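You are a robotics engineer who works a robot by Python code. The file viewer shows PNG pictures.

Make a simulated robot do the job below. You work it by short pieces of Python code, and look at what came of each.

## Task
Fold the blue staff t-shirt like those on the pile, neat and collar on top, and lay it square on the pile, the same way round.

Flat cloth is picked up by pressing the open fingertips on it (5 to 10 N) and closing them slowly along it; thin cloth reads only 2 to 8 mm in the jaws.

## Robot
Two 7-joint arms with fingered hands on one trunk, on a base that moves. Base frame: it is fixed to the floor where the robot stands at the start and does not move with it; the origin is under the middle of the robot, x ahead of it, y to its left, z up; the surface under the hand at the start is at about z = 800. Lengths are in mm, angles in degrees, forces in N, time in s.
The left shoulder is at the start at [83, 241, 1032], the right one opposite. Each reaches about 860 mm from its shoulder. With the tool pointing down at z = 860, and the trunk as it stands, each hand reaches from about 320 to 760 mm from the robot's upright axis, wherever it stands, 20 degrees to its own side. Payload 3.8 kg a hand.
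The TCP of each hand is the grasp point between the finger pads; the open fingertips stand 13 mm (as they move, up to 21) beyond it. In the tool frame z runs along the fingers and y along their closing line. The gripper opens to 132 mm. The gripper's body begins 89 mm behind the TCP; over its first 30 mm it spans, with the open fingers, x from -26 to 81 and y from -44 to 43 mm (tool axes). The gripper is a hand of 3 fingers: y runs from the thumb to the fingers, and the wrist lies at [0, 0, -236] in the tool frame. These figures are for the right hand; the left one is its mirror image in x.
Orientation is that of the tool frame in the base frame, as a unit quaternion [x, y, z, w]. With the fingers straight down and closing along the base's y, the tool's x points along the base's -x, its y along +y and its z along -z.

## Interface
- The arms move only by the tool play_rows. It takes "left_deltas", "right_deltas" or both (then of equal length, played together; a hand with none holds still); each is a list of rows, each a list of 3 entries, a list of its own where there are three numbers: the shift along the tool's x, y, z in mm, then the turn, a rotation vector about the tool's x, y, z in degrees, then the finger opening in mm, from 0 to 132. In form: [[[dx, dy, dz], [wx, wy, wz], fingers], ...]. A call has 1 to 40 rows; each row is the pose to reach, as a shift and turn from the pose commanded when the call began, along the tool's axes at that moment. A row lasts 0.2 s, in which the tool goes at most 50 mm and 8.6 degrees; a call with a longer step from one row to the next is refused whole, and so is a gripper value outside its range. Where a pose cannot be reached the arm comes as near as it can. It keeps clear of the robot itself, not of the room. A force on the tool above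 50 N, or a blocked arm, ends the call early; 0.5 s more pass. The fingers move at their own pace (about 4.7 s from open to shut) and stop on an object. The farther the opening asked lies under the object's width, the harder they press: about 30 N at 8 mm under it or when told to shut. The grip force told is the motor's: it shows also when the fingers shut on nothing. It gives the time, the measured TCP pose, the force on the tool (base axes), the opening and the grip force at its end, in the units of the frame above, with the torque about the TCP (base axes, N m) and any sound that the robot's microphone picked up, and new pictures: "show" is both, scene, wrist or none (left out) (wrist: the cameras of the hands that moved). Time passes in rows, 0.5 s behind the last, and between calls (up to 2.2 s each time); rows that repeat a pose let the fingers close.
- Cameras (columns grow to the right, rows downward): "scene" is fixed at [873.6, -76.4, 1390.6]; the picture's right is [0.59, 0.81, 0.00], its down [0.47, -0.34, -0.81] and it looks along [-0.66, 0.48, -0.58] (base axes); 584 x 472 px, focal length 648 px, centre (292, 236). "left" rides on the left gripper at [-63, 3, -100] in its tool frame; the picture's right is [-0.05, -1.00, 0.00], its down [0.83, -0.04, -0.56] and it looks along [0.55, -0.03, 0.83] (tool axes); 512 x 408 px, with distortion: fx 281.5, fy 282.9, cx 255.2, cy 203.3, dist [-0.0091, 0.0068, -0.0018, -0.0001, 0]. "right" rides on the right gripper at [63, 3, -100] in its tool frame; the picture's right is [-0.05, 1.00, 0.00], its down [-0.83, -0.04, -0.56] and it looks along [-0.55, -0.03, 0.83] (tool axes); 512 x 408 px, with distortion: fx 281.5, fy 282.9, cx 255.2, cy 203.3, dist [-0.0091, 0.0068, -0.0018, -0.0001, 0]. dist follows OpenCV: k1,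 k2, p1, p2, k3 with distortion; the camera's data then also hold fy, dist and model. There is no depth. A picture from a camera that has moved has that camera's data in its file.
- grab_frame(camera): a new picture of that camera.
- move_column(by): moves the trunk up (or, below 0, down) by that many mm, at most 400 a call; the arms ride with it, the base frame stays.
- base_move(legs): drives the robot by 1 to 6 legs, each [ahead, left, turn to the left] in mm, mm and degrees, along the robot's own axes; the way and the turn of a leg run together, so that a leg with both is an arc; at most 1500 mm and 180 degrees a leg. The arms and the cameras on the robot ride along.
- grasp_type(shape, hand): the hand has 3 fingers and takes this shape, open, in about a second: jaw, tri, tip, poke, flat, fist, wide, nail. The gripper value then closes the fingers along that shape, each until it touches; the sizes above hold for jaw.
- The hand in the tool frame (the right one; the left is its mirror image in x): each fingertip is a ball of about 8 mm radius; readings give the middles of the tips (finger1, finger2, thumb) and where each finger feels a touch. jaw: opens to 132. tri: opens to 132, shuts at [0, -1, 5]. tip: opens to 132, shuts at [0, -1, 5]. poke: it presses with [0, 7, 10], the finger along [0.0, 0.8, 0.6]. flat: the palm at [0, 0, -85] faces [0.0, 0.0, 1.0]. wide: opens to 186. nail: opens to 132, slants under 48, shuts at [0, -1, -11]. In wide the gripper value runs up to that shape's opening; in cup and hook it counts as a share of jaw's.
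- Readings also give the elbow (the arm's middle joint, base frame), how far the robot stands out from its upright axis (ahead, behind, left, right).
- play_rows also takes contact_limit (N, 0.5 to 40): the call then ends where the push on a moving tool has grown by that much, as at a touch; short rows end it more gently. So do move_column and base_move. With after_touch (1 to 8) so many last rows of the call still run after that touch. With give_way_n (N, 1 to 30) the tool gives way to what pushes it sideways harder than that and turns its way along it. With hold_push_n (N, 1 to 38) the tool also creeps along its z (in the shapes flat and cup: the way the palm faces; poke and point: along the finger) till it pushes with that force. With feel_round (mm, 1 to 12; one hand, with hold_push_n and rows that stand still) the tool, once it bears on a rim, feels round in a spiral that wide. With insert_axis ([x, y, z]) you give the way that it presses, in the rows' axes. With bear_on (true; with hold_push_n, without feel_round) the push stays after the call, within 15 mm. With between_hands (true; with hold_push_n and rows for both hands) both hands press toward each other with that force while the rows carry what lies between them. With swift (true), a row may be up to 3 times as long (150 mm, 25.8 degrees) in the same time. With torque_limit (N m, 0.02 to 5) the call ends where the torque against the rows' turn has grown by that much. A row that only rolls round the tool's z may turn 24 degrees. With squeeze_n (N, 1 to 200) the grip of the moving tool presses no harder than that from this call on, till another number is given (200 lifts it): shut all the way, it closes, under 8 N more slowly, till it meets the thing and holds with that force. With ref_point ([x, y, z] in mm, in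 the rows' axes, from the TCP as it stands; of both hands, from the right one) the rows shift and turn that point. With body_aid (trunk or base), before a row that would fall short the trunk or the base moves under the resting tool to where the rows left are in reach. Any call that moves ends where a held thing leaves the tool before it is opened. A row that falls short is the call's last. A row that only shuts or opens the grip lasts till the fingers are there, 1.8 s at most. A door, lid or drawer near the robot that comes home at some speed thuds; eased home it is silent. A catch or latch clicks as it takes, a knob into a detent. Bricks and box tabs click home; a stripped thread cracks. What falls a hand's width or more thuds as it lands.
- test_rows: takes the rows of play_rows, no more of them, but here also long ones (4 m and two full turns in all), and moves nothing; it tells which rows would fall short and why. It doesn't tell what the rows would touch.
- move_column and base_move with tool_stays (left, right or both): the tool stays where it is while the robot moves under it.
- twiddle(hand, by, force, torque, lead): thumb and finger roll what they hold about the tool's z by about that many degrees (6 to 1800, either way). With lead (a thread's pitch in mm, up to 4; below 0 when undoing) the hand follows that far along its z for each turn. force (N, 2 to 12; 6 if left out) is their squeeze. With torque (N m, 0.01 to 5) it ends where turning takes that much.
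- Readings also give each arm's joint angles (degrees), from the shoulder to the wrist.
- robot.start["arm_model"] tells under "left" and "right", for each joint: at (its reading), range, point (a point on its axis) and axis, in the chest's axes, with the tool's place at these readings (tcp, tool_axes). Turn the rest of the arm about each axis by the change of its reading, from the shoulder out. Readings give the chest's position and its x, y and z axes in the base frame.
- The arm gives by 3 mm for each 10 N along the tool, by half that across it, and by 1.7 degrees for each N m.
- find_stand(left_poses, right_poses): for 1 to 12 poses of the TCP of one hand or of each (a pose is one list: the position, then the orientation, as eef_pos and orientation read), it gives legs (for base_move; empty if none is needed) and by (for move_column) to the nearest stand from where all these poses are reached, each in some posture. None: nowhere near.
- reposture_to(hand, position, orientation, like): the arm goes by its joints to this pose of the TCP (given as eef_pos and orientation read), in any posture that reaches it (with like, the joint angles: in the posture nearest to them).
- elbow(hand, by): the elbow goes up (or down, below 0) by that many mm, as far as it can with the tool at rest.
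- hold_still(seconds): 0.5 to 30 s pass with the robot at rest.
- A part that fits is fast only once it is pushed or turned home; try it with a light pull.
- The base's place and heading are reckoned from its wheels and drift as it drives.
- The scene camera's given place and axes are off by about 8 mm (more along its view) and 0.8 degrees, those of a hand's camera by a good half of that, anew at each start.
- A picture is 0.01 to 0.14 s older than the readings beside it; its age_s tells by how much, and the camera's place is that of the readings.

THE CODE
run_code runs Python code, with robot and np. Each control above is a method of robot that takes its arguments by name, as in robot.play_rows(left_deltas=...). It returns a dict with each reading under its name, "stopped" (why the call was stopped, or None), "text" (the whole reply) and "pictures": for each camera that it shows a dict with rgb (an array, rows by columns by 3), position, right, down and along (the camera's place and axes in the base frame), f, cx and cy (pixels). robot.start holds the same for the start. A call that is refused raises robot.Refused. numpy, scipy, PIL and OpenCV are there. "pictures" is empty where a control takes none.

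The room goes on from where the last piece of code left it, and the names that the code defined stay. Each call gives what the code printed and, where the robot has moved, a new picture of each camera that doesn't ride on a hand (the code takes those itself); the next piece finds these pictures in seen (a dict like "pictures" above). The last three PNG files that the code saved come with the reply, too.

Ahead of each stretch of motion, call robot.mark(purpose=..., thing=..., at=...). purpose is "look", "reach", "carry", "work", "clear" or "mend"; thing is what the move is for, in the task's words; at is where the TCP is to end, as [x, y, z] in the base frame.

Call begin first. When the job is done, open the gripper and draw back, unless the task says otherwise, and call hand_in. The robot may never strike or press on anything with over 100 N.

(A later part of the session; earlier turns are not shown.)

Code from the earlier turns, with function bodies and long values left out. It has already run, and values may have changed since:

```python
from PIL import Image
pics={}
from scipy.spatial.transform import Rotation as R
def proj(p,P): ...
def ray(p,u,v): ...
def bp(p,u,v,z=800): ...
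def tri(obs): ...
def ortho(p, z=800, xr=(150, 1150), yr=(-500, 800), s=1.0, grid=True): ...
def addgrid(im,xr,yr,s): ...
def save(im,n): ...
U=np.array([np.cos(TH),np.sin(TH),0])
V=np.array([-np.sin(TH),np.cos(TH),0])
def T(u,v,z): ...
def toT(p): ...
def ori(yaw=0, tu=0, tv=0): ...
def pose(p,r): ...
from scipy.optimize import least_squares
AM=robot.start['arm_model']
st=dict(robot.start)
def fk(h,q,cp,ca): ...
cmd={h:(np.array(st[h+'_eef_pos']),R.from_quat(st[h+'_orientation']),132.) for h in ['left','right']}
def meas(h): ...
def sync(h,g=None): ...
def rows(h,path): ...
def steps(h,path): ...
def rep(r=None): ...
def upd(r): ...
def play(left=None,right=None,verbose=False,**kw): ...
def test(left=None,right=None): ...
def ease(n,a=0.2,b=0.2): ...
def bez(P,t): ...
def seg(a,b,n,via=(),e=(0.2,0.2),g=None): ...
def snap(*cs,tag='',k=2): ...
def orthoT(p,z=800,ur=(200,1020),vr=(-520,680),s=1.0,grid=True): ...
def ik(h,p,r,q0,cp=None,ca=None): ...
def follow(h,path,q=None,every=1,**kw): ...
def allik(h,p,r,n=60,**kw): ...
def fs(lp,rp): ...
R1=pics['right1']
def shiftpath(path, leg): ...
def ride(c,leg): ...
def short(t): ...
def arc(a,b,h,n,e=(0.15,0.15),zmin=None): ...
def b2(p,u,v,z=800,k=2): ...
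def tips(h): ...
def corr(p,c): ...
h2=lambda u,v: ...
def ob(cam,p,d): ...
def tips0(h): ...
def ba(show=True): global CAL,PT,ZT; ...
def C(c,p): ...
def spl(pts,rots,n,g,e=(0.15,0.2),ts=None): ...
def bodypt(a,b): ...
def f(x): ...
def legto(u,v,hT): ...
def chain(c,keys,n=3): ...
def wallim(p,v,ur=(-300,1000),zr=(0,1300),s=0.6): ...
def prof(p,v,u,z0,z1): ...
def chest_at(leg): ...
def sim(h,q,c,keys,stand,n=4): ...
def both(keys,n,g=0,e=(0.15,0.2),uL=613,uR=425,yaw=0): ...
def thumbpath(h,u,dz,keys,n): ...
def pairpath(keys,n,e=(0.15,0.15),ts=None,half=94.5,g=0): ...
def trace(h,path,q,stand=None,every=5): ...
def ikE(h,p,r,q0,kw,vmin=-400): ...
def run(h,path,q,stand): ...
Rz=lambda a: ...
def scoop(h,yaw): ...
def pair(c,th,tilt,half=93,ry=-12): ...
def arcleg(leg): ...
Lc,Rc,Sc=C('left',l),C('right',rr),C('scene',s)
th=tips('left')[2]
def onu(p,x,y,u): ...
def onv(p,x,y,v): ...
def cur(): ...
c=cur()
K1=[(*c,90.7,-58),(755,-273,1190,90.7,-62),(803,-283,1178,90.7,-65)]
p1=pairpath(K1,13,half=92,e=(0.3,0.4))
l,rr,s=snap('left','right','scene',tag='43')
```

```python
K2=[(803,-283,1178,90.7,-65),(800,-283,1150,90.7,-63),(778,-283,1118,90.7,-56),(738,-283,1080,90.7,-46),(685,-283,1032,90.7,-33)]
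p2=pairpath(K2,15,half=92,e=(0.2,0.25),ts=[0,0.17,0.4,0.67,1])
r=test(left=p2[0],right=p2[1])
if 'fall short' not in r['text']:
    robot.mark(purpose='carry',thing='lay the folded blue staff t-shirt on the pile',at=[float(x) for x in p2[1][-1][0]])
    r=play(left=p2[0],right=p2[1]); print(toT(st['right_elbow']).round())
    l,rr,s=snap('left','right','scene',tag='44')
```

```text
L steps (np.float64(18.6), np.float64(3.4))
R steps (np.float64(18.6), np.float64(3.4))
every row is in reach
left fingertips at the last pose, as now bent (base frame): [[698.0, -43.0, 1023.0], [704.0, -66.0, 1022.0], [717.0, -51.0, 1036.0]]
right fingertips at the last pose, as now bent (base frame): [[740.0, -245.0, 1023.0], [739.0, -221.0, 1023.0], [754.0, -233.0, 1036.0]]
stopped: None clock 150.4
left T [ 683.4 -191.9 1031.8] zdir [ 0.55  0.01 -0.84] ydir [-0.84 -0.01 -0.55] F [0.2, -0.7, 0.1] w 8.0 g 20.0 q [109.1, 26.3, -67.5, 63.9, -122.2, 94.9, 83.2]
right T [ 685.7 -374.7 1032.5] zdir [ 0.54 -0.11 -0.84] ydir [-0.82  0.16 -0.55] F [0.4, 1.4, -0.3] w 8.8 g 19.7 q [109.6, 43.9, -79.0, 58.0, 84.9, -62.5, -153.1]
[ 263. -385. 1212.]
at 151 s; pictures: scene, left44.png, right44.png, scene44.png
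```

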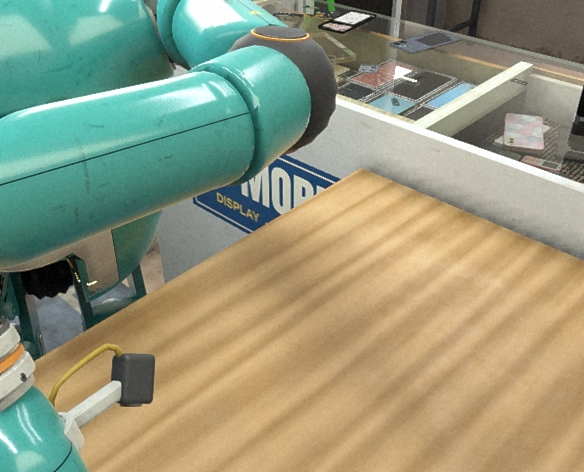

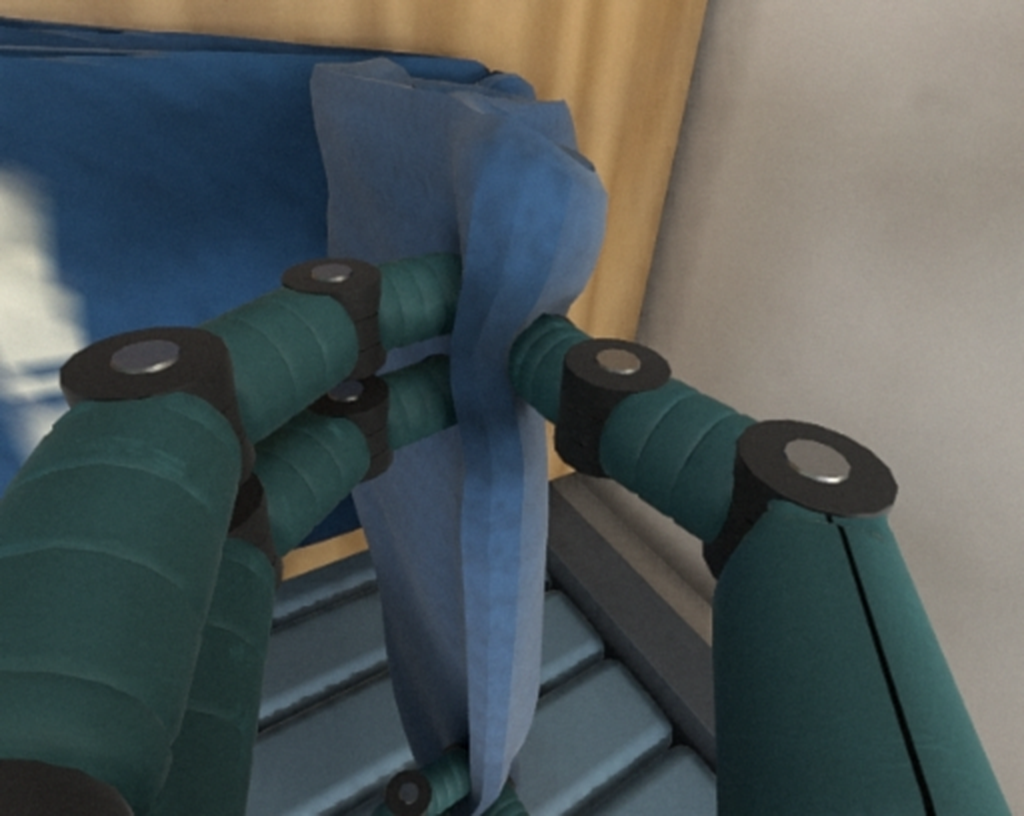

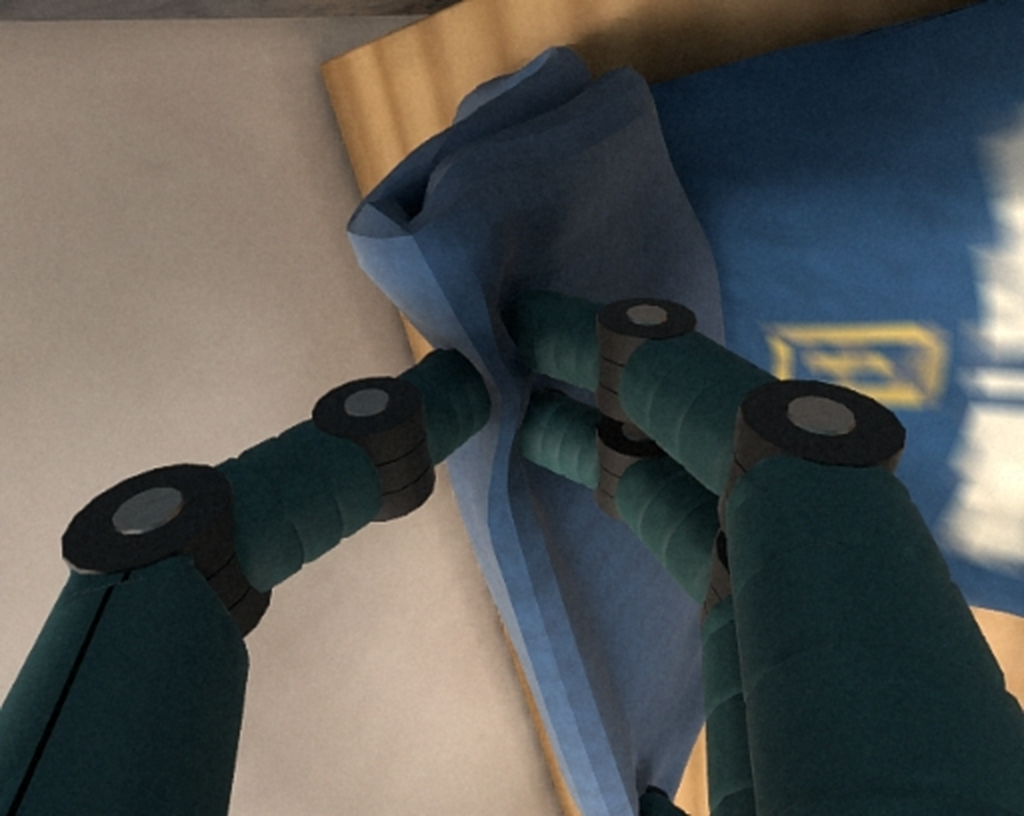

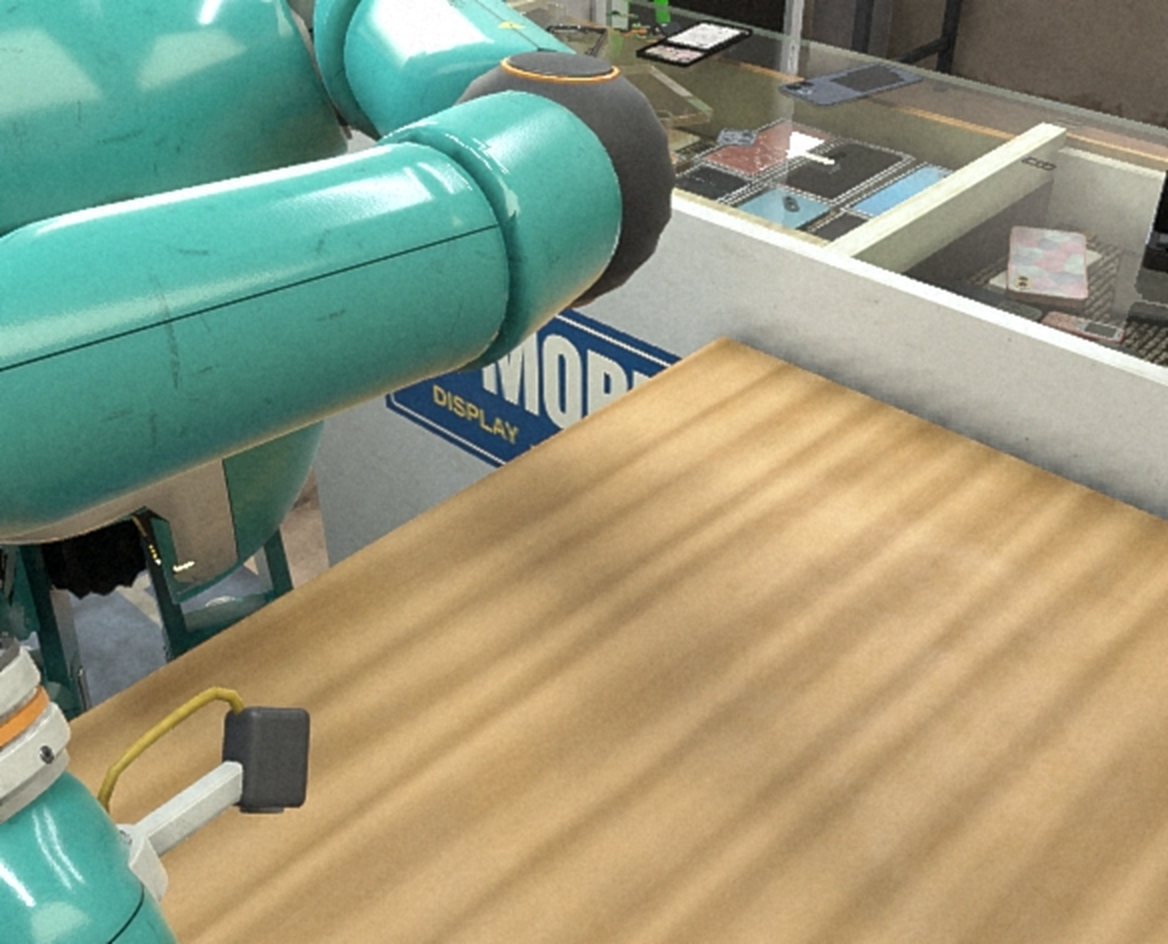

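```python
rep()
l,rr=snap('left','right',tag='45')
Lc,Rc=C('left',l),C('right',rr)
save(np.hstack([orthoT(Lc,830,(440,960),(-520,-80),1.7),orthoT(Rc,830,(440,960),(-520,-80),1.7),orthoT(C('right',R1),830,(440,960),(-520,-80),1.7)]),'a.png')
print('table corner',b2(Rc,322,63,800),b2(Lc,575,474,800),'edge',b2(Rc,465,0,800),b2(Lc,283,582,800))
```

```text
stopped: None clock 150.4
left T [ 683.4 -191.9 1031.8] zdir [ 0.55  0.01 -0.84] ydir [-0.84 -0.01 -0.55] F [0.2, -0.7, 0.1] w 8.0 g 20.0 q [109.1, 26.3, -67.5, 63.9, -122.2, 94.9, 83.2]
right T [ 685.7 -374.7 1032.5] zdir [ 0.54 -0.11 -0.84] ydir [-0.82  0.16 -0.55] F [0.4, 1.4, -0.3] w 8.8 g 19.7 q [109.6, 43.9, -79.0, 58.0, 84.9, -62.5, -153.1]
table corner [ 964.6 -479.5  800. ] [ 949.1 -510.9  800. ] edge [ 837.1 -481.8  800. ] [ 659.8 -496.1  800. ]
at 151 s; pictures: left45.png, right45.png
```

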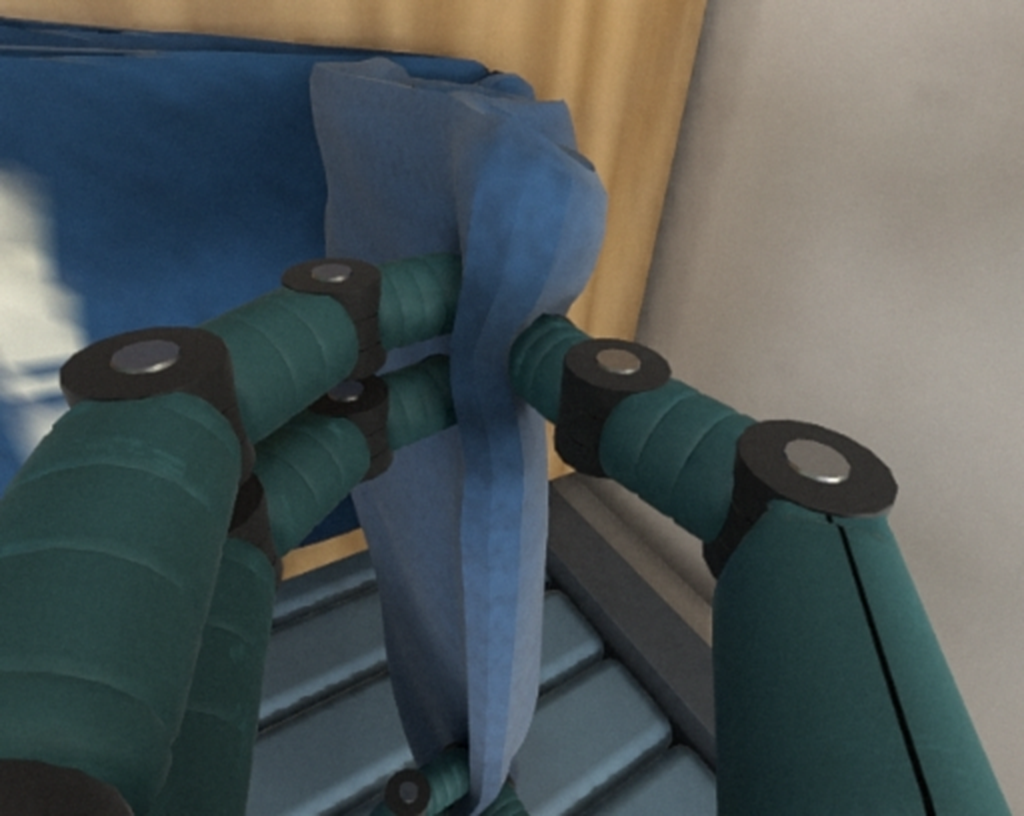

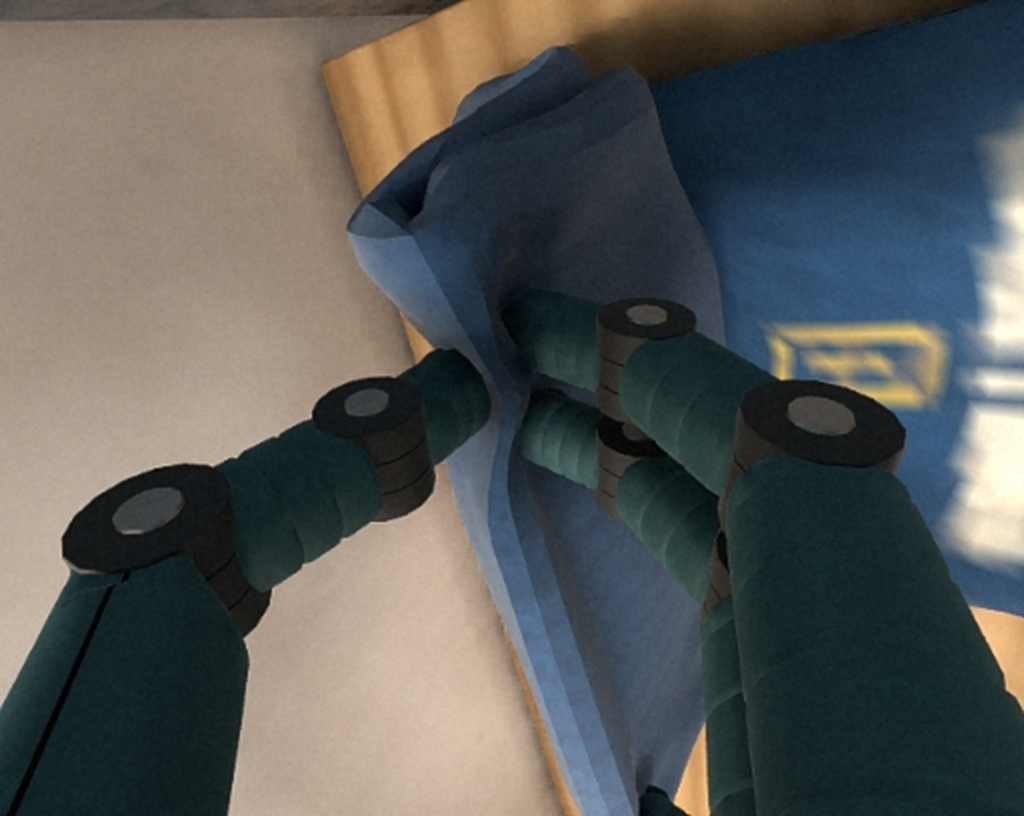

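```python
import inspect
print(rep())
print(st.keys())
```

```text
stopped: None clock 150.4
left T [ 683.4 -191.9 1031.8] zdir [ 0.55  0.01 -0.84] ydir [-0.84 -0.01 -0.55] F [0.2, -0.7, 0.1] w 8.0 g 20.0 q [109.1, 26.3, -67.5, 63.9, -122.2, 94.9, 83.2]
right T [ 685.7 -374.7 1032.5] zdir [ 0.54 -0.11 -0.84] ydir [-0.82  0.16 -0.55] F [0.4, 1.4, -0.3] w 8.8 g 19.7 q [109.6, 43.9, -79.0, 58.0, 84.9, -62.5, -153.1]
None
dict_keys(['stopped', 'text', 'clock', 'left_eef_pos', 'left_orientation', 'left_force', 'left_ft_torque', 'left_width', 'left_grip_force', 'left_shape', 'left_fingertips', 'left_joint angles', 'left_elbow', 'right_eef_pos', 'right_orientation', 'right_force', 'right_ft_torque', 'right_width', 'right_grip_force', 'right_shape', 'right_fingertips', 'right_joint angles', 'right_elbow', 'trunk travel left (down, up)', 'robot x, y, heading', 'stands out', 'chest position', 'chest axes', 'pictures', 'arm_model', "left joints allow a turn about the tool's z of", "right joints allow a turn about the tool's z of", 'left_mean force', 'right_mean force', 'stopped in row 3 (left hand)', 'left_touch', 'right_touch'])
at 151 s; pictures: none, as the robot has not moved
```

```python
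l,r_=snap('left','right',tag='_m1')
print(toT(st['right_elbow']),toT(st['left_elbow']), st['robot x, y, heading'], st['stands out'])
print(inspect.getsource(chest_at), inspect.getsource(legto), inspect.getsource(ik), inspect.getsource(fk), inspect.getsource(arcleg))
```

```text
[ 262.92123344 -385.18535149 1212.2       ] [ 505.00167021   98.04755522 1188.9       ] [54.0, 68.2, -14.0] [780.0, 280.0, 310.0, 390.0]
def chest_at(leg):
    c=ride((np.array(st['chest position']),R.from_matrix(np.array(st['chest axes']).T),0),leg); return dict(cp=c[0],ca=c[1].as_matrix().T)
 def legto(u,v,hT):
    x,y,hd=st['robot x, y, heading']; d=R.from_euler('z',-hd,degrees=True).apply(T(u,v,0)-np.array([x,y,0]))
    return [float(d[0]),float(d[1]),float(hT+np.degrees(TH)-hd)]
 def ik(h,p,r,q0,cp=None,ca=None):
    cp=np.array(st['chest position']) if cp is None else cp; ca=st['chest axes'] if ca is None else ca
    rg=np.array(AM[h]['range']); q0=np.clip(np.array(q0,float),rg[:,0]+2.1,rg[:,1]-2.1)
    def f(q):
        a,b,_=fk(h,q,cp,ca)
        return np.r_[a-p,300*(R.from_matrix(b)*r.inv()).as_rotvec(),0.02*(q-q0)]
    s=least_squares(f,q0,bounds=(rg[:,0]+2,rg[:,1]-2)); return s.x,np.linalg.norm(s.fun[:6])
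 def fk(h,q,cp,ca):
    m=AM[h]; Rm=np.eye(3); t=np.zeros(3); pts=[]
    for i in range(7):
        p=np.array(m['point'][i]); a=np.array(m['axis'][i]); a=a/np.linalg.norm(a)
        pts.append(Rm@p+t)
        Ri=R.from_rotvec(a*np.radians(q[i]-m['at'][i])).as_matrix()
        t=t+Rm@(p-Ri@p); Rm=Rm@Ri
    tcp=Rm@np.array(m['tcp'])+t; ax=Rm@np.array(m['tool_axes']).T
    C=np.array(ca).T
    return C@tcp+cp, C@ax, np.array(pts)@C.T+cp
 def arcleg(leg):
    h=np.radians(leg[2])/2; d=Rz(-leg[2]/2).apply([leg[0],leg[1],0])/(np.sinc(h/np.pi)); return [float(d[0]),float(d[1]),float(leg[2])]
at 151 s; pictures: left_m1.png, right_m1.png
```

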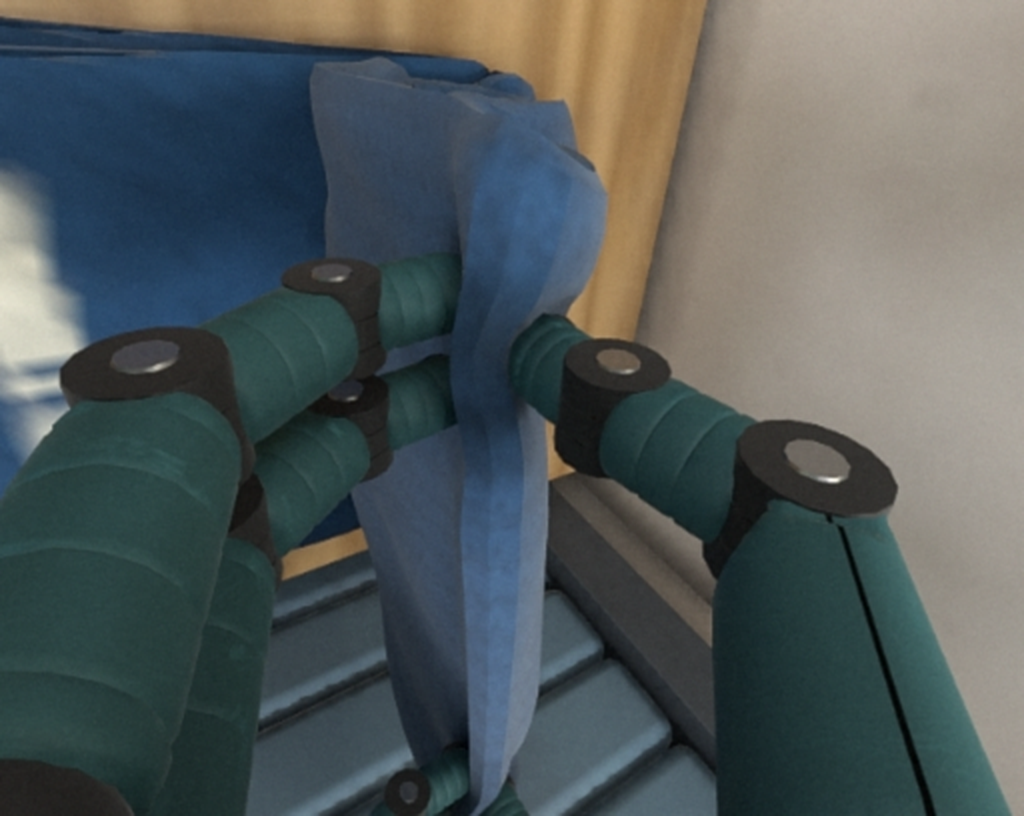

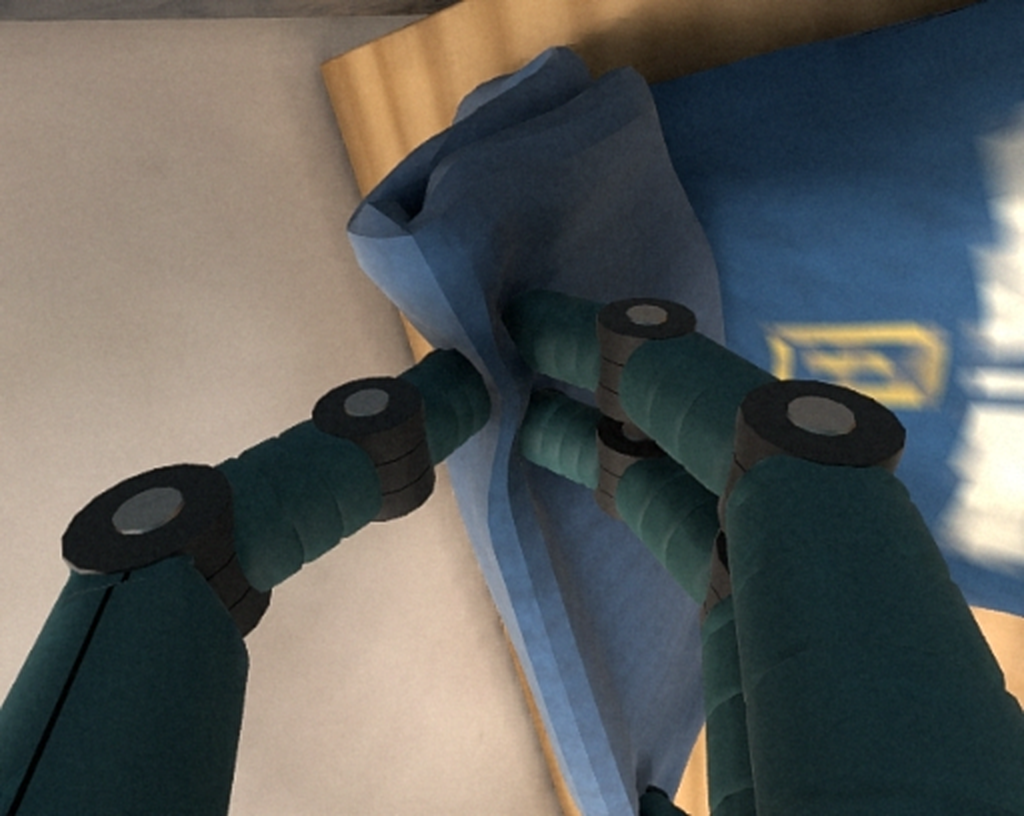

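```python
for h in ('left','right'): print(h,AM[h]['range'])
cp=np.array(st['chest position']); ca=st['chest axes']
def ike(h,p,r,q0,ez=None,kw=None):
    kw=kw or dict(cp=cp,ca=ca)
    rg=np.array(AM[h]['range']); q0=np.clip(np.array(q0,float),rg[:,0]+2.1,rg[:,1]-2.1)
    def f(q):
        a,b,pts=fk(h,q,kw['cp'],kw['ca'])
        return np.r_[a-p,300*(R.from_matrix(b)*r.inv()).as_rotvec(),0.02*(q-q0),0 if ez is None else 0.2*(pts[3][2]-ez)]
    s=least_squares(f,q0,bounds=(rg[:,0]+2,rg[:,1]-2)); return s.x,np.linalg.norm(s.fun[:6])
qR=st['right_joint angles']; qL=st['left_joint angles']
print(toT(fk('right',qR,cp,ca)[2][3]), [toT(p).round() for p in fk('right',qR,cp,ca)[2]])
for tf in (-10,-25):
  keys=[(685,-283,1032,90.7,-33),(645,-283,1000,90.7,-33+(tf+33)*.2),(575,-283,930,90.7,-33+(tf+33)*.6),(501,-283,858,90.7,tf)]
  pl,pr=pairpath(keys,12,half=92,ts=[0,.2,.6,1])
  for up in (0,40,70):
    q,e=ike('right',*cmd['right'][:2],qR,1212+up)
    print('tilt',tf,'up',up,q.round(),round(e,1),toT(fk('right',q,cp,ca)[2][3]).round())
    o=run('right',pr,q,(66,56,-25.3))
    for x in o[3::4]: print('   ',x[0].round(),round(x[1],1),x[2].round())
  o=run('left',pl,qL,(66,56,-25.3))
  for x in o[3::4]: print('  L',x[0].round(),round(x[1],1),x[2].round())
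```

```text
left [[-66.0, 170.0], [-23.0, 147.0], [-147.0, 147.0], [2.0, 144.0], [-164.0, 164.0], [-115.0, 115.0], [-172.0, 172.0]]
right [[-66.0, 170.0], [-23.0, 147.0], [-147.0, 147.0], [2.0, 144.0], [-164.0, 164.0], [-115.0, 115.0], [-172.0, 172.0]]
[ 262.96927558 -385.18875181 1212.33617972] [array([  21., -113., 1142.]), array([  19., -179., 1162.]), array([  85., -247., 1177.]), array([ 263., -385., 1212.]), array([ 362., -393., 1221.]), array([ 559., -349., 1230.]), array([ 589., -355., 1184.])]
tilt -10 up 0 [ 110.   44.  -79.   58.   85.  -63. -153.] 0.0 [ 263. -385. 1212.]
    [ 106.   51.  -81.   72.   86.  -65. -148.] 0.0 [ 233. -418. 1203.]
    [ 101.   56.  -83.   82.   87.  -67. -144.] 0.0 [ 207. -442. 1183.]
    [  96.   59.  -86.   88.   87.  -67. -143.] 0.0 [ 187. -456. 1167.]
tilt -10 up 40 [ 119.   44. -100.   58.  101.  -53. -154.] 0.0 [ 262. -372. 1252.]
    [ 118.   51. -103.   72.  100.  -54. -148.] 0.0 [ 236. -402. 1252.]
    [ 115.   55. -106.   82.  100.  -54. -145.] 0.0 [ 216. -424. 1238.]
    [ 111.   58. -109.   88.  100.  -54. -144.] 0.0 [ 203. -438. 1223.]
tilt -10 up 70 [ 126.   41. -118.   58.  118.  -45. -158.] 0.0 [ 265. -352. 1281.]
    [ 127.   47. -122.   71.  116.  -44. -153.] 0.0 [ 242. -376. 1290.]
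    [ 125.   51. -126.   81.  115.  -43. -150.] 0.0 [ 230. -395. 1280.]
    [ 123.   52. -129.   88.  114.  -42. -148.] 0.0 [ 223. -407. 1267.]
  L [ 104.   26.  -66.   73. -119.   98.   91.] 0.0 [ 510.  105. 1161.]
  L [  97.   24.  -66.   79. -116.   98.   98.] 0.0 [ 507.  106. 1117.]
  L [  91.   21.  -66.   83. -115.   96.  103.] 0.0 [ 499.  105. 1079.]
tilt -25 up 0 [ 110.   44.  -79.   58.   85.  -63. -153.] 0.0 [ 263. -385. 1212.]
    [ 105.   54.  -81.   77.   81.  -61. -143.] 0.0 [ 221. -429. 1202.]
    [  99.   62.  -84.   93.   75.  -57. -134.] 0.0 [ 179. -460. 1183.]
    [  93.   67.  -87.  103.   69.  -54. -128.] 0.0 [ 148. -477. 1167.]
tilt -25 up 40 [ 119.   44. -100.   58.  101.  -53. -154.] 0.0 [ 262. -372. 1252.]
    [ 118.   53. -105.   77.   95.  -48. -142.] 0.0 [ 225. -410. 1256.]
    [ 116.   60. -110.   93.   85.  -43. -131.] 0.0 [ 193. -438. 1246.]
    [ 112.   64. -113.  103.   74.  -40. -122.] 0.0 [ 171. -456. 1231.]
tilt -25 up 70 [ 126.   41. -118.   58.  118.  -45. -158.] 0.0 [ 265. -352. 1281.]
    [ 130.   49. -125.   77.  111.  -37. -146.] 0.0 [ 234. -379. 1299.]
    [ 131.   52. -135.   93.   99.  -27. -132.] 0.0 [ 217. -393. 1303.]
    [ 129.   54. -141.  102.   81.  -22. -114.] 0.0 [ 210. -404. 1295.]
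  L [ 104.   26.  -68.   76. -122.   98.   94.] 0.0 [ 510.  105. 1161.]
  L [  98.   23.  -70.   85. -124.   99.  105.] 0.0 [ 505.  101. 1118.]
  L [  93.   19.  -73.   89. -126.   99.  113.] 0.0 [ 493.   92. 1082.]
at 151 s; pictures: none, as the robot has not moved
```

```python
tf=-22
keys=[(685,-283,1032,90.7,-33),(645,-283,1000,90.7,-32),(575,-283,930,90.7,-27),(501,-283,860,90.7,tf)]
pl,pr=pairpath(keys,6,half=92,ts=[0,.2,.6,1])
res=[]
for su in (-20,10,40,66):
  for sv in (56,90,120):
    for sh in (-15,-25,-35,-45):
      s=(su,sv,sh)
      oR=run('right',[cmd['right']]+pr,qR,s)
      if oR[0][1]>1: continue
      oL=run('left',[cmd['left']]+pl,qL,s)
      if oL[0][1]>1: continue
      print(s,'q4 now',oR[0][0][3].round(),oL[0][0][3].round(),'Relb v',min(x[2][1] for x in oR).round(),oR[-1][2].round(),'err',round(max(x[1] for x in oR+oL),1),'qR',oR[-1][0].round(),'qL',oL[-1][0].round())
```

```text
(40, 56, -15) q4 now 65.0 30.0 Relb v -482.0 [ 163. -482. 1181.] err 0.0 qR [  91.   78.  -87.  105.   73.  -55. -128.] qL [  97.    8.  -72.   73. -124.   92.   99.]
(40, 56, -25) q4 now 45.0 57.0 Relb v -464.0 [ 149. -464. 1164.] err 0.0 qR [  94.   62.  -86.   94.   75.  -57. -134.] qL [  93.   21.  -71.   85. -124.   96.  107.]
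(40, 90, -25) q4 now 38.0 42.0 Relb v -436.0 [ 138. -436. 1161.] err 0.0 qR [  93.   64.  -84.   90.   78.  -56. -141.] qL [  95.   15.  -71.   75. -124.   95.  104.]
(66, 56, -15) q4 now 74.0 44.0 Relb v -489.0 [ 169. -489. 1187.] err 0.0 qR [  90.   81.  -87.  111.   71.  -54. -125.] qL [  97.    8.  -73.   77. -124.   95.  103.]
(66, 56, -25) q4 now 58.0 64.0 Relb v -474.0 [ 155. -474. 1169.] err 0.0 qR [  94.   66.  -87.  101.   73.  -57. -131.] qL [  93.   19.  -72.   88. -124.   99.  111.]
(66, 56, -35) q4 now 32.0 79.0 Relb v -449.0 [ 141. -449. 1155.] err 0.0 qR [  97.   51.  -86.   89.   76.  -58. -138.] qL [  89.   31.  -70.   99. -123.  102.  118.]
(66, 90, -25) q4 now 53.0 51.0 Relb v -445.0 [ 143. -445. 1168.] err 0.0 qR [  92.   68.  -85.   97.   76.  -55. -138.] qL [  95.   14.  -72.   78. -124.   97.  108.]
(66, 120, -25) q4 now 47.0 35.0 Relb v -419.0 [ 135. -419. 1165.] err 0.0 qR [  91.   69.  -84.   93.   79.  -54. -145.] qL [  97.    8.  -71.   69. -124.   94.  104.]
at 151 s; pictures: none, as the robot has not moved
```

```python
def follow(h,q,s0,s1,n=4):
    for t in np.linspace(0,1,n+1)[1:]:
        s=tuple(np.array(s0)+(np.array(s1)-np.array(s0))*t); o=run(h,[cmd[h]],q,s); q=o[0][0]
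    return o[0]
for su in (45,66):
  for sv in (105,120,135,150):
    for sh in (-25,-29,-33):
      s=(su,sv,sh)
      a=follow('right',qR,(66,56,-25.3),s); b=follow('left',qL,(66,56,-25.3),s)
      if a[1]>1 or b[1]>1: continue
      oR=run('right',pr,a[0],s); oL=run('left',pl,b[0],s)
      print(s,'q4 now',a[0][3].round(),b[0][3].round(),'Relb',oR[-1][2].round(),'err',round(max(x[1] for x in oR+oL),1),'qR now',a[0].round(),'qL',b[0].round())
```

```text
(45, 105, -25) q4 now 37.0 35.0 Relb [ 136. -425. 1161.] err 0.0 qR now [ 109.   38.  -76.   37.   90.  -63. -169.] qL [ 114.   12.  -68.   35. -122.   87.   72.]
(66, 105, -25) q4 now 50.0 44.0 Relb [ 139. -432. 1167.] err 0.0 qR now [ 108.   45.  -77.   50.   88.  -62. -163.] qL [ 113.   15.  -68.   44. -123.   90.   77.]
(66, 105, -29) q4 now 39.0 53.0 Relb [ 135. -423. 1159.] err 0.0 qR now [ 110.   35.  -76.   39.   89.  -62. -169.] qL [ 111.   22.  -68.   53. -123.   93.   81.]
(66, 120, -25) q4 now 47.0 35.0 Relb [ 135. -419. 1165.] err 0.0 qR now [ 108.   44.  -77.   47.   89.  -62. -166.] qL [ 115.   10.  -68.   35. -122.   88.   74.]
(66, 135, -25) q4 now 43.0 18.0 Relb [ 132. -405. 1164.] err 0.0 qR now [ 107.   44.  -76.   43.   90.  -62. -170.] qL [ 118.    1.  -68.   18. -122.   83.   67.]
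at 151 s; pictures: none, as the robot has not moved
```

```python
robot.mark(purpose='carry',thing='blue staff t-shirt',at=[float(x) for x in cmd['right'][0]])
c0={h:cmd[h] for h in cmd}
leg=legto(62,116,-25.3); print(leg)
r=robot.base_move(legs=[leg],tool_stays='both'); upd(r); print(r['text'][:300]); rep()
for h in ('left','right'): sync(h)
print(toT(st['right_elbow']),toT(st['left_elbow']), st['robot x, y, heading'])
l,r_=snap('left','right',tag='_m2')
```

```text
[-29.417290012952535, 52.13181239625121, 1.7763568394002505e-15]
clock: 153.2
left_eef_pos: [708.3, -54.7, 1031.9]
left_orientation: [0.747, -0.602, 0.179, -0.22]
left_force: [0.1, -0.9, 0.0]
left_ft_torque: [-0.06, -0.01, -0.08]
left_width: 8.0
left_grip_force: 19.6
left_shape: jaw
left_fingertips: [[-11.8, 10.7, 4.7], [11.8, 10.8, 5.0], [-0.1, -8.5, 2.7]]
left_
stopped: None clock 153.2
left T [ 683.9 -192.4 1031.9] zdir [ 0.54  0.01 -0.84] ydir [-0.84 -0.01 -0.54] F [0.1, -0.9, 0.0] w 8.0 g 19.6 q [114.5, 11.2, -68.3, 36.5, -122.3, 88.0, 74.2]
right T [ 687.2 -375.6 1031.9] zdir [ 0.54 -0.11 -0.84] ydir [-0.82  0.16 -0.55] F [-0.2, 0.8, -0.4] w 8.8 g 20.1 q [107.8, 42.4, -75.7, 44.6, 88.3, -62.5, -167.0]
[ 263.85178644 -322.8594815  1201.9       ] [ 449.18952121   83.60373218 1195.        ] [36.6, 125.4, -13.8]
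at 154 s; pictures: scene, left_m2.png, right_m2.png
```

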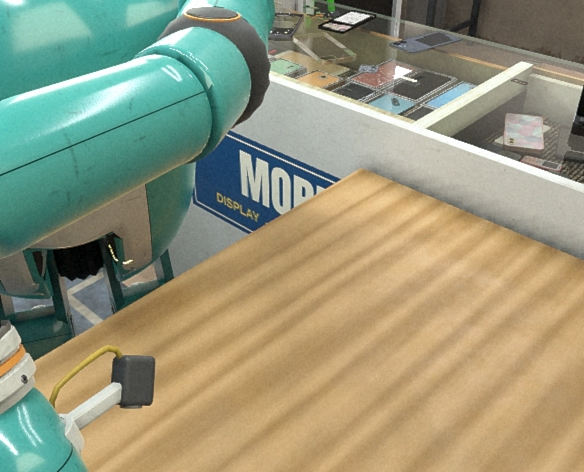

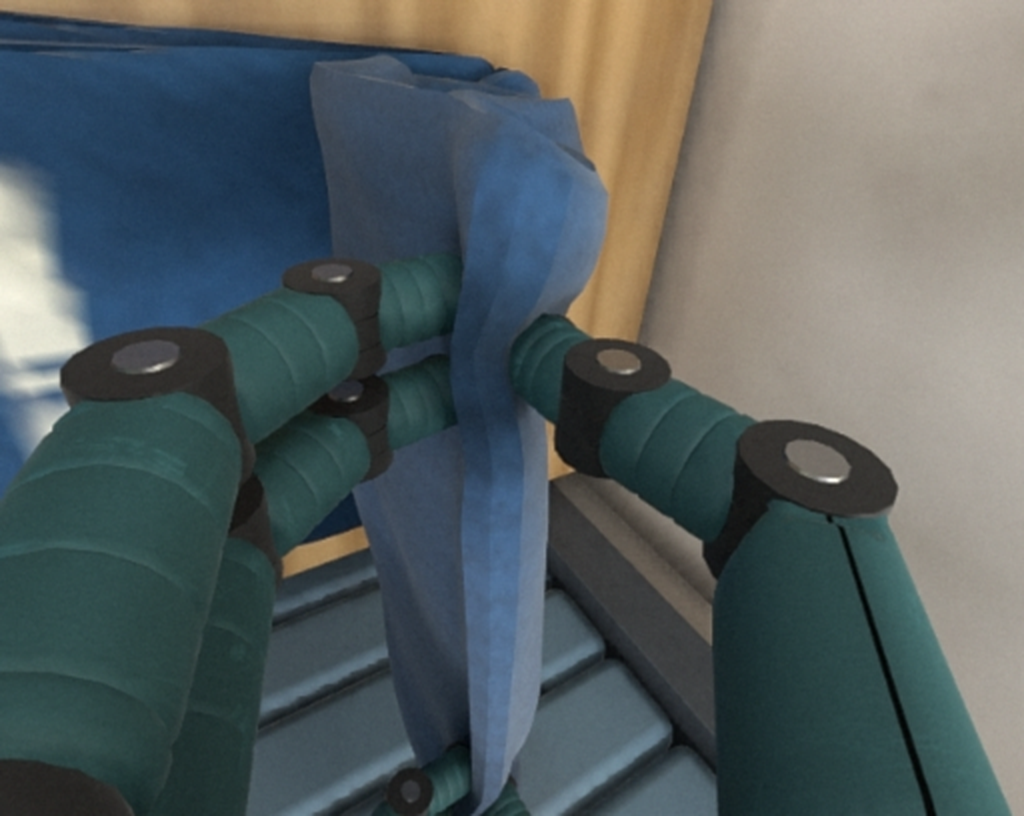

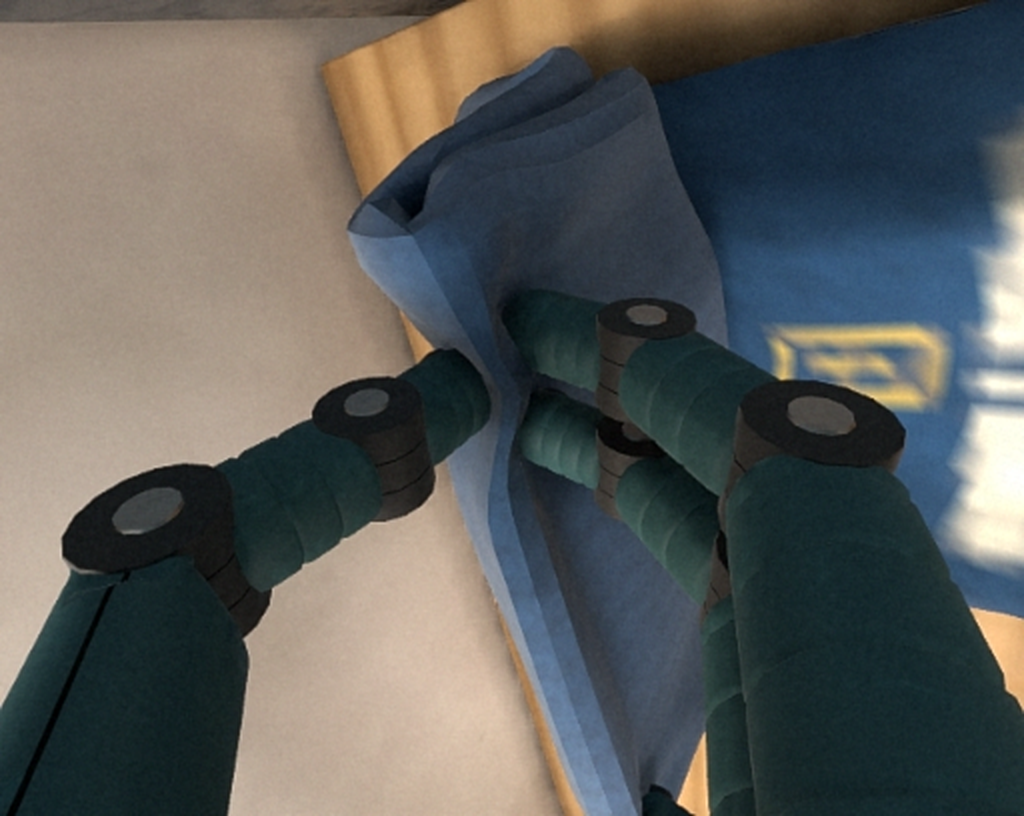

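```python
keys=[(685.5,-283.5,1032,90.7,-33),(648,-283.5,1000,90.7,-32),(603,-284,956,90.7,-29),(556,-284.5,910,90.7,-26)]
pl,pr=pairpath(keys,13,half=92,ts=[0,.28,.64,1])
o=run('right',pr,st['right_joint angles'],(60.5,115.8,-25.1)); print([x[2].round() for x in o[::3]])
robot.mark(purpose='carry',thing='blue staff t-shirt',at=[float(x) for x in pr[-1][0]])
play(left=pl,right=pr)
print(toT(st['right_elbow']),toT(st['left_elbow']))
l,r_=snap('left','right',tag='_m3')
```

```text
[array([ 260., -328., 1201.]), array([ 228., -362., 1194.]), array([ 203., -383., 1186.]), array([ 181., -399., 1178.]), array([ 165., -408., 1173.])]
stopped: None clock 157.0
left T [ 555.1 -192.2  909.9] zdir [ 0.44  0.01 -0.9 ] ydir [-0.9  -0.01 -0.44] F [0.2, -1.3, -0.2] w 8.0 g 19.7 q [102.1, 12.4, -70.9, 65.6, -123.1, 94.5, 98.5]
right T [ 557.1 -375.6  910.3] zdir [ 0.43 -0.08 -0.9 ] ydir [-0.88  0.17 -0.44] F [-0.1, 1.5, -0.3] w 8.6 g 19.7 q [95.0, 63.3, -80.2, 84.1, 80.9, -57.3, -147.8]
[ 164.29841848 -408.20687119 1171.1       ] [ 466.42450169  104.53231187 1125.        ]
at 157 s; pictures: scene, left_m3.png, right_m3.png
```

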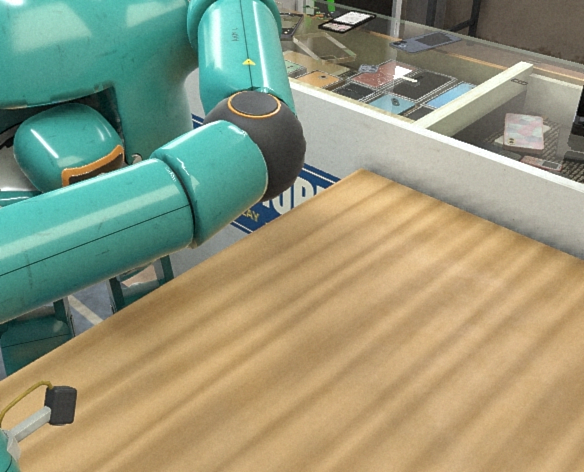

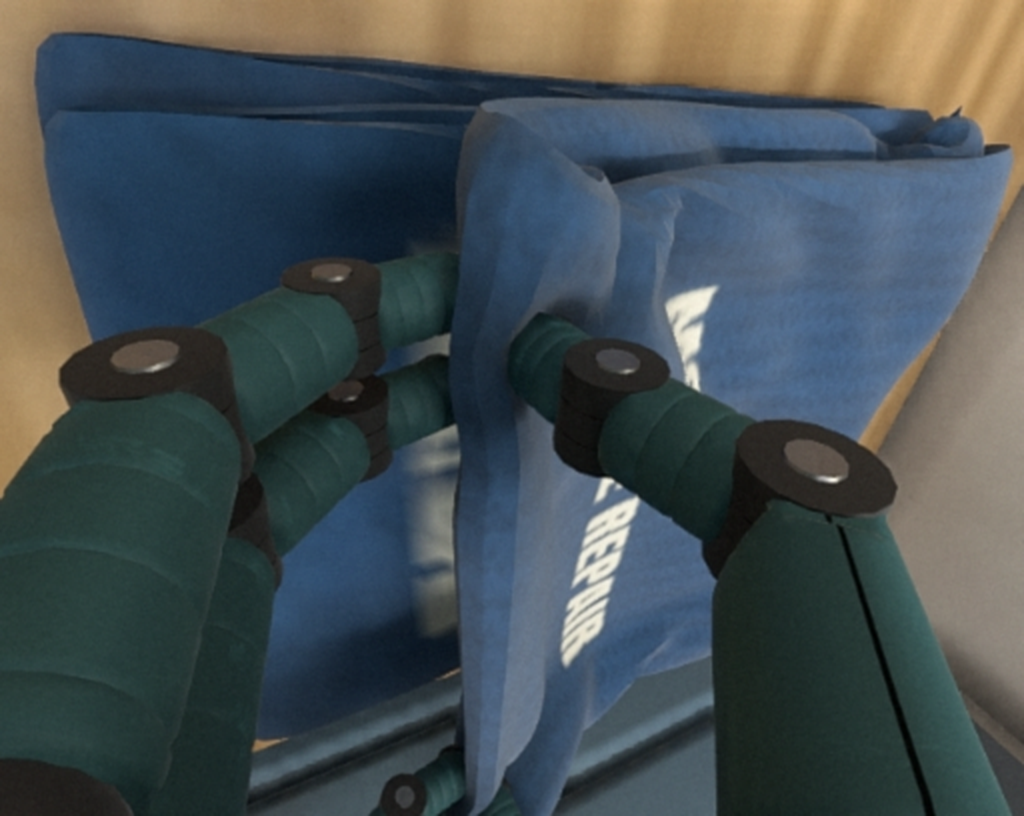

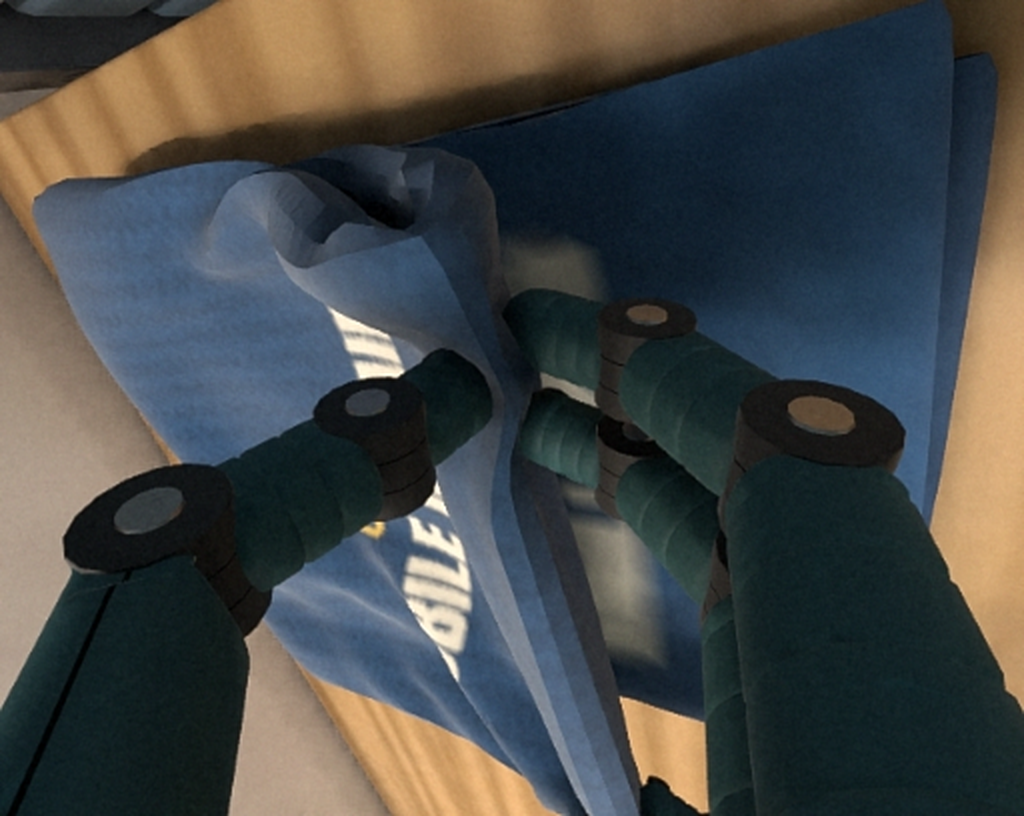

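```python
a=orthoT(C('left',l),z=838,ur=(420,900),vr=(-480,-90),s=1.5)
b=orthoT(C('right',r_),z=838,ur=(420,900),vr=(-480,-90),s=1.5)
c=orthoT(C('right',R1),z=830,ur=(420,900),vr=(-480,-90),s=1.5)
save(np.hstack([a,b,c]),'o_m3.png')
for z in (830,838,846):
    print(z,'L shoulder',b2(C('left',l),1010,148,z),'R shoulder',b2(C('right',r_),36,200,z))
for z in (815,830):
    print(z,'pile near L',b2(C('left',l),50,115,z),'pile near R',b2(C('right',r_),945,3,z), 'pile far L',b2(C('left',l),960,112,z))
```

```text
830 L shoulder [ 898.1 -172.8  830. ] R shoulder [ 855.1 -434.8  830. ]
838 L shoulder [ 879.6 -171.1  838. ] R shoulder [ 837.7 -434.3  838. ]
846 L shoulder [ 861.1 -169.3  846. ] R shoulder [ 820.3 -433.8  846. ]
815 pile near L [ 481.  -162.3  815. ] pile near R [ 478.4 -421.3  815. ] pile far L [ 864.3 -158.   815. ]
830 pile near L [ 483.4 -160.2  830. ] pile near R [ 480.2 -421.6  830. ] pile far L [ 835.2 -156.2  830. ]
at 157 s; pictures: o_m3.png
```

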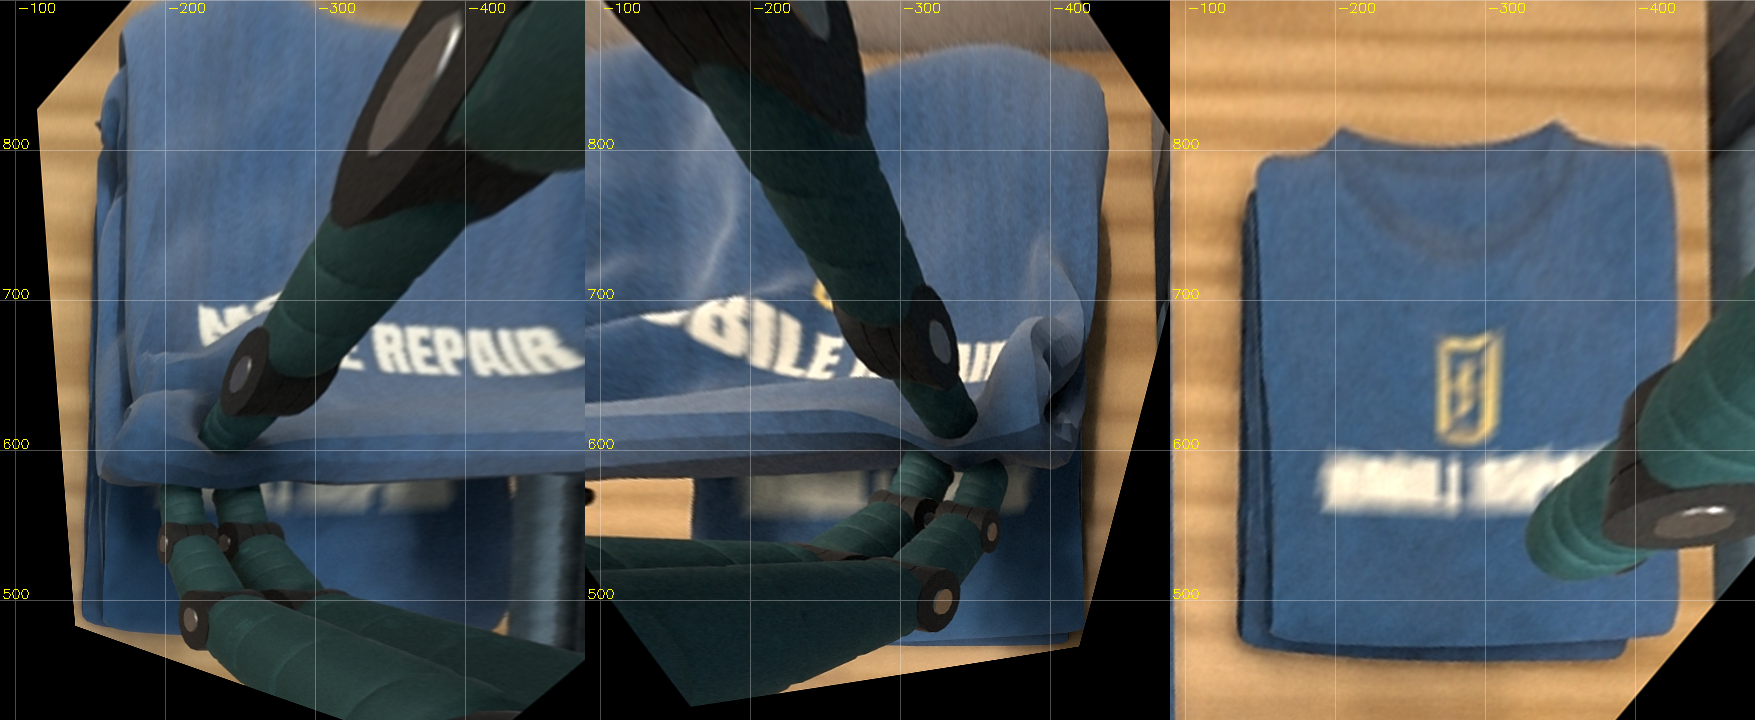

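```python
def ray2(p,x,y):
    a=bp(p,(x+.5)/2-.5,(y+.5)/2-.5,800); o=np.array(p['position']); d=a-o; return o,d/np.linalg.norm(d)
def tri2(obs):
    A=np.zeros((3,3)); b=np.zeros(3); rs=[ray2(*o) for o in obs]
    for o,d in rs: M=np.eye(3)-np.outer(d,d); A+=M; b+=M@o
    x=np.linalg.solve(A,b); return toT(x).round(1),[round(float(np.linalg.norm(np.cross(x-o,d))),1) for o,d in rs]
L2,L3=C('left',pics['left_m2']),C('left',pics['left_m3']); R2,R3=C('right',pics['right_m2']),C('right',pics['right_m3'])
print('shoulder L',tri2([(L2,570,99),(L3,1010,148)]))
print('hem L',tri2([(L2,530,76),(L3,975,122)]))
print('pile far L',tri2([(L2,495,68),(L3,945,118)]))
def crop(p,x0,y0,x1,y1,k=6):
    im=Image.fromarray(p['rgb']).crop((x0//2,y0//2,x1//2,y1//2)); return np.array(im.resize((im.width*k,im.height*k),Image.BICUBIC))
save(np.hstack([crop(L2,400,20,640,200),crop(L3,784,60,1024,240)]),'cr1.png')
```

```text
shoulder L (array([ 840.4, -167.2,  854.9]), [0.2, 0.2])
hem L (array([ 820.3, -158.1,  845.6]), [0.1, 0.1])
pile far L (array([ 800.7, -156.2,  843. ]), [0.8, 0.8])
at 157 s; pictures: cr1.png
```

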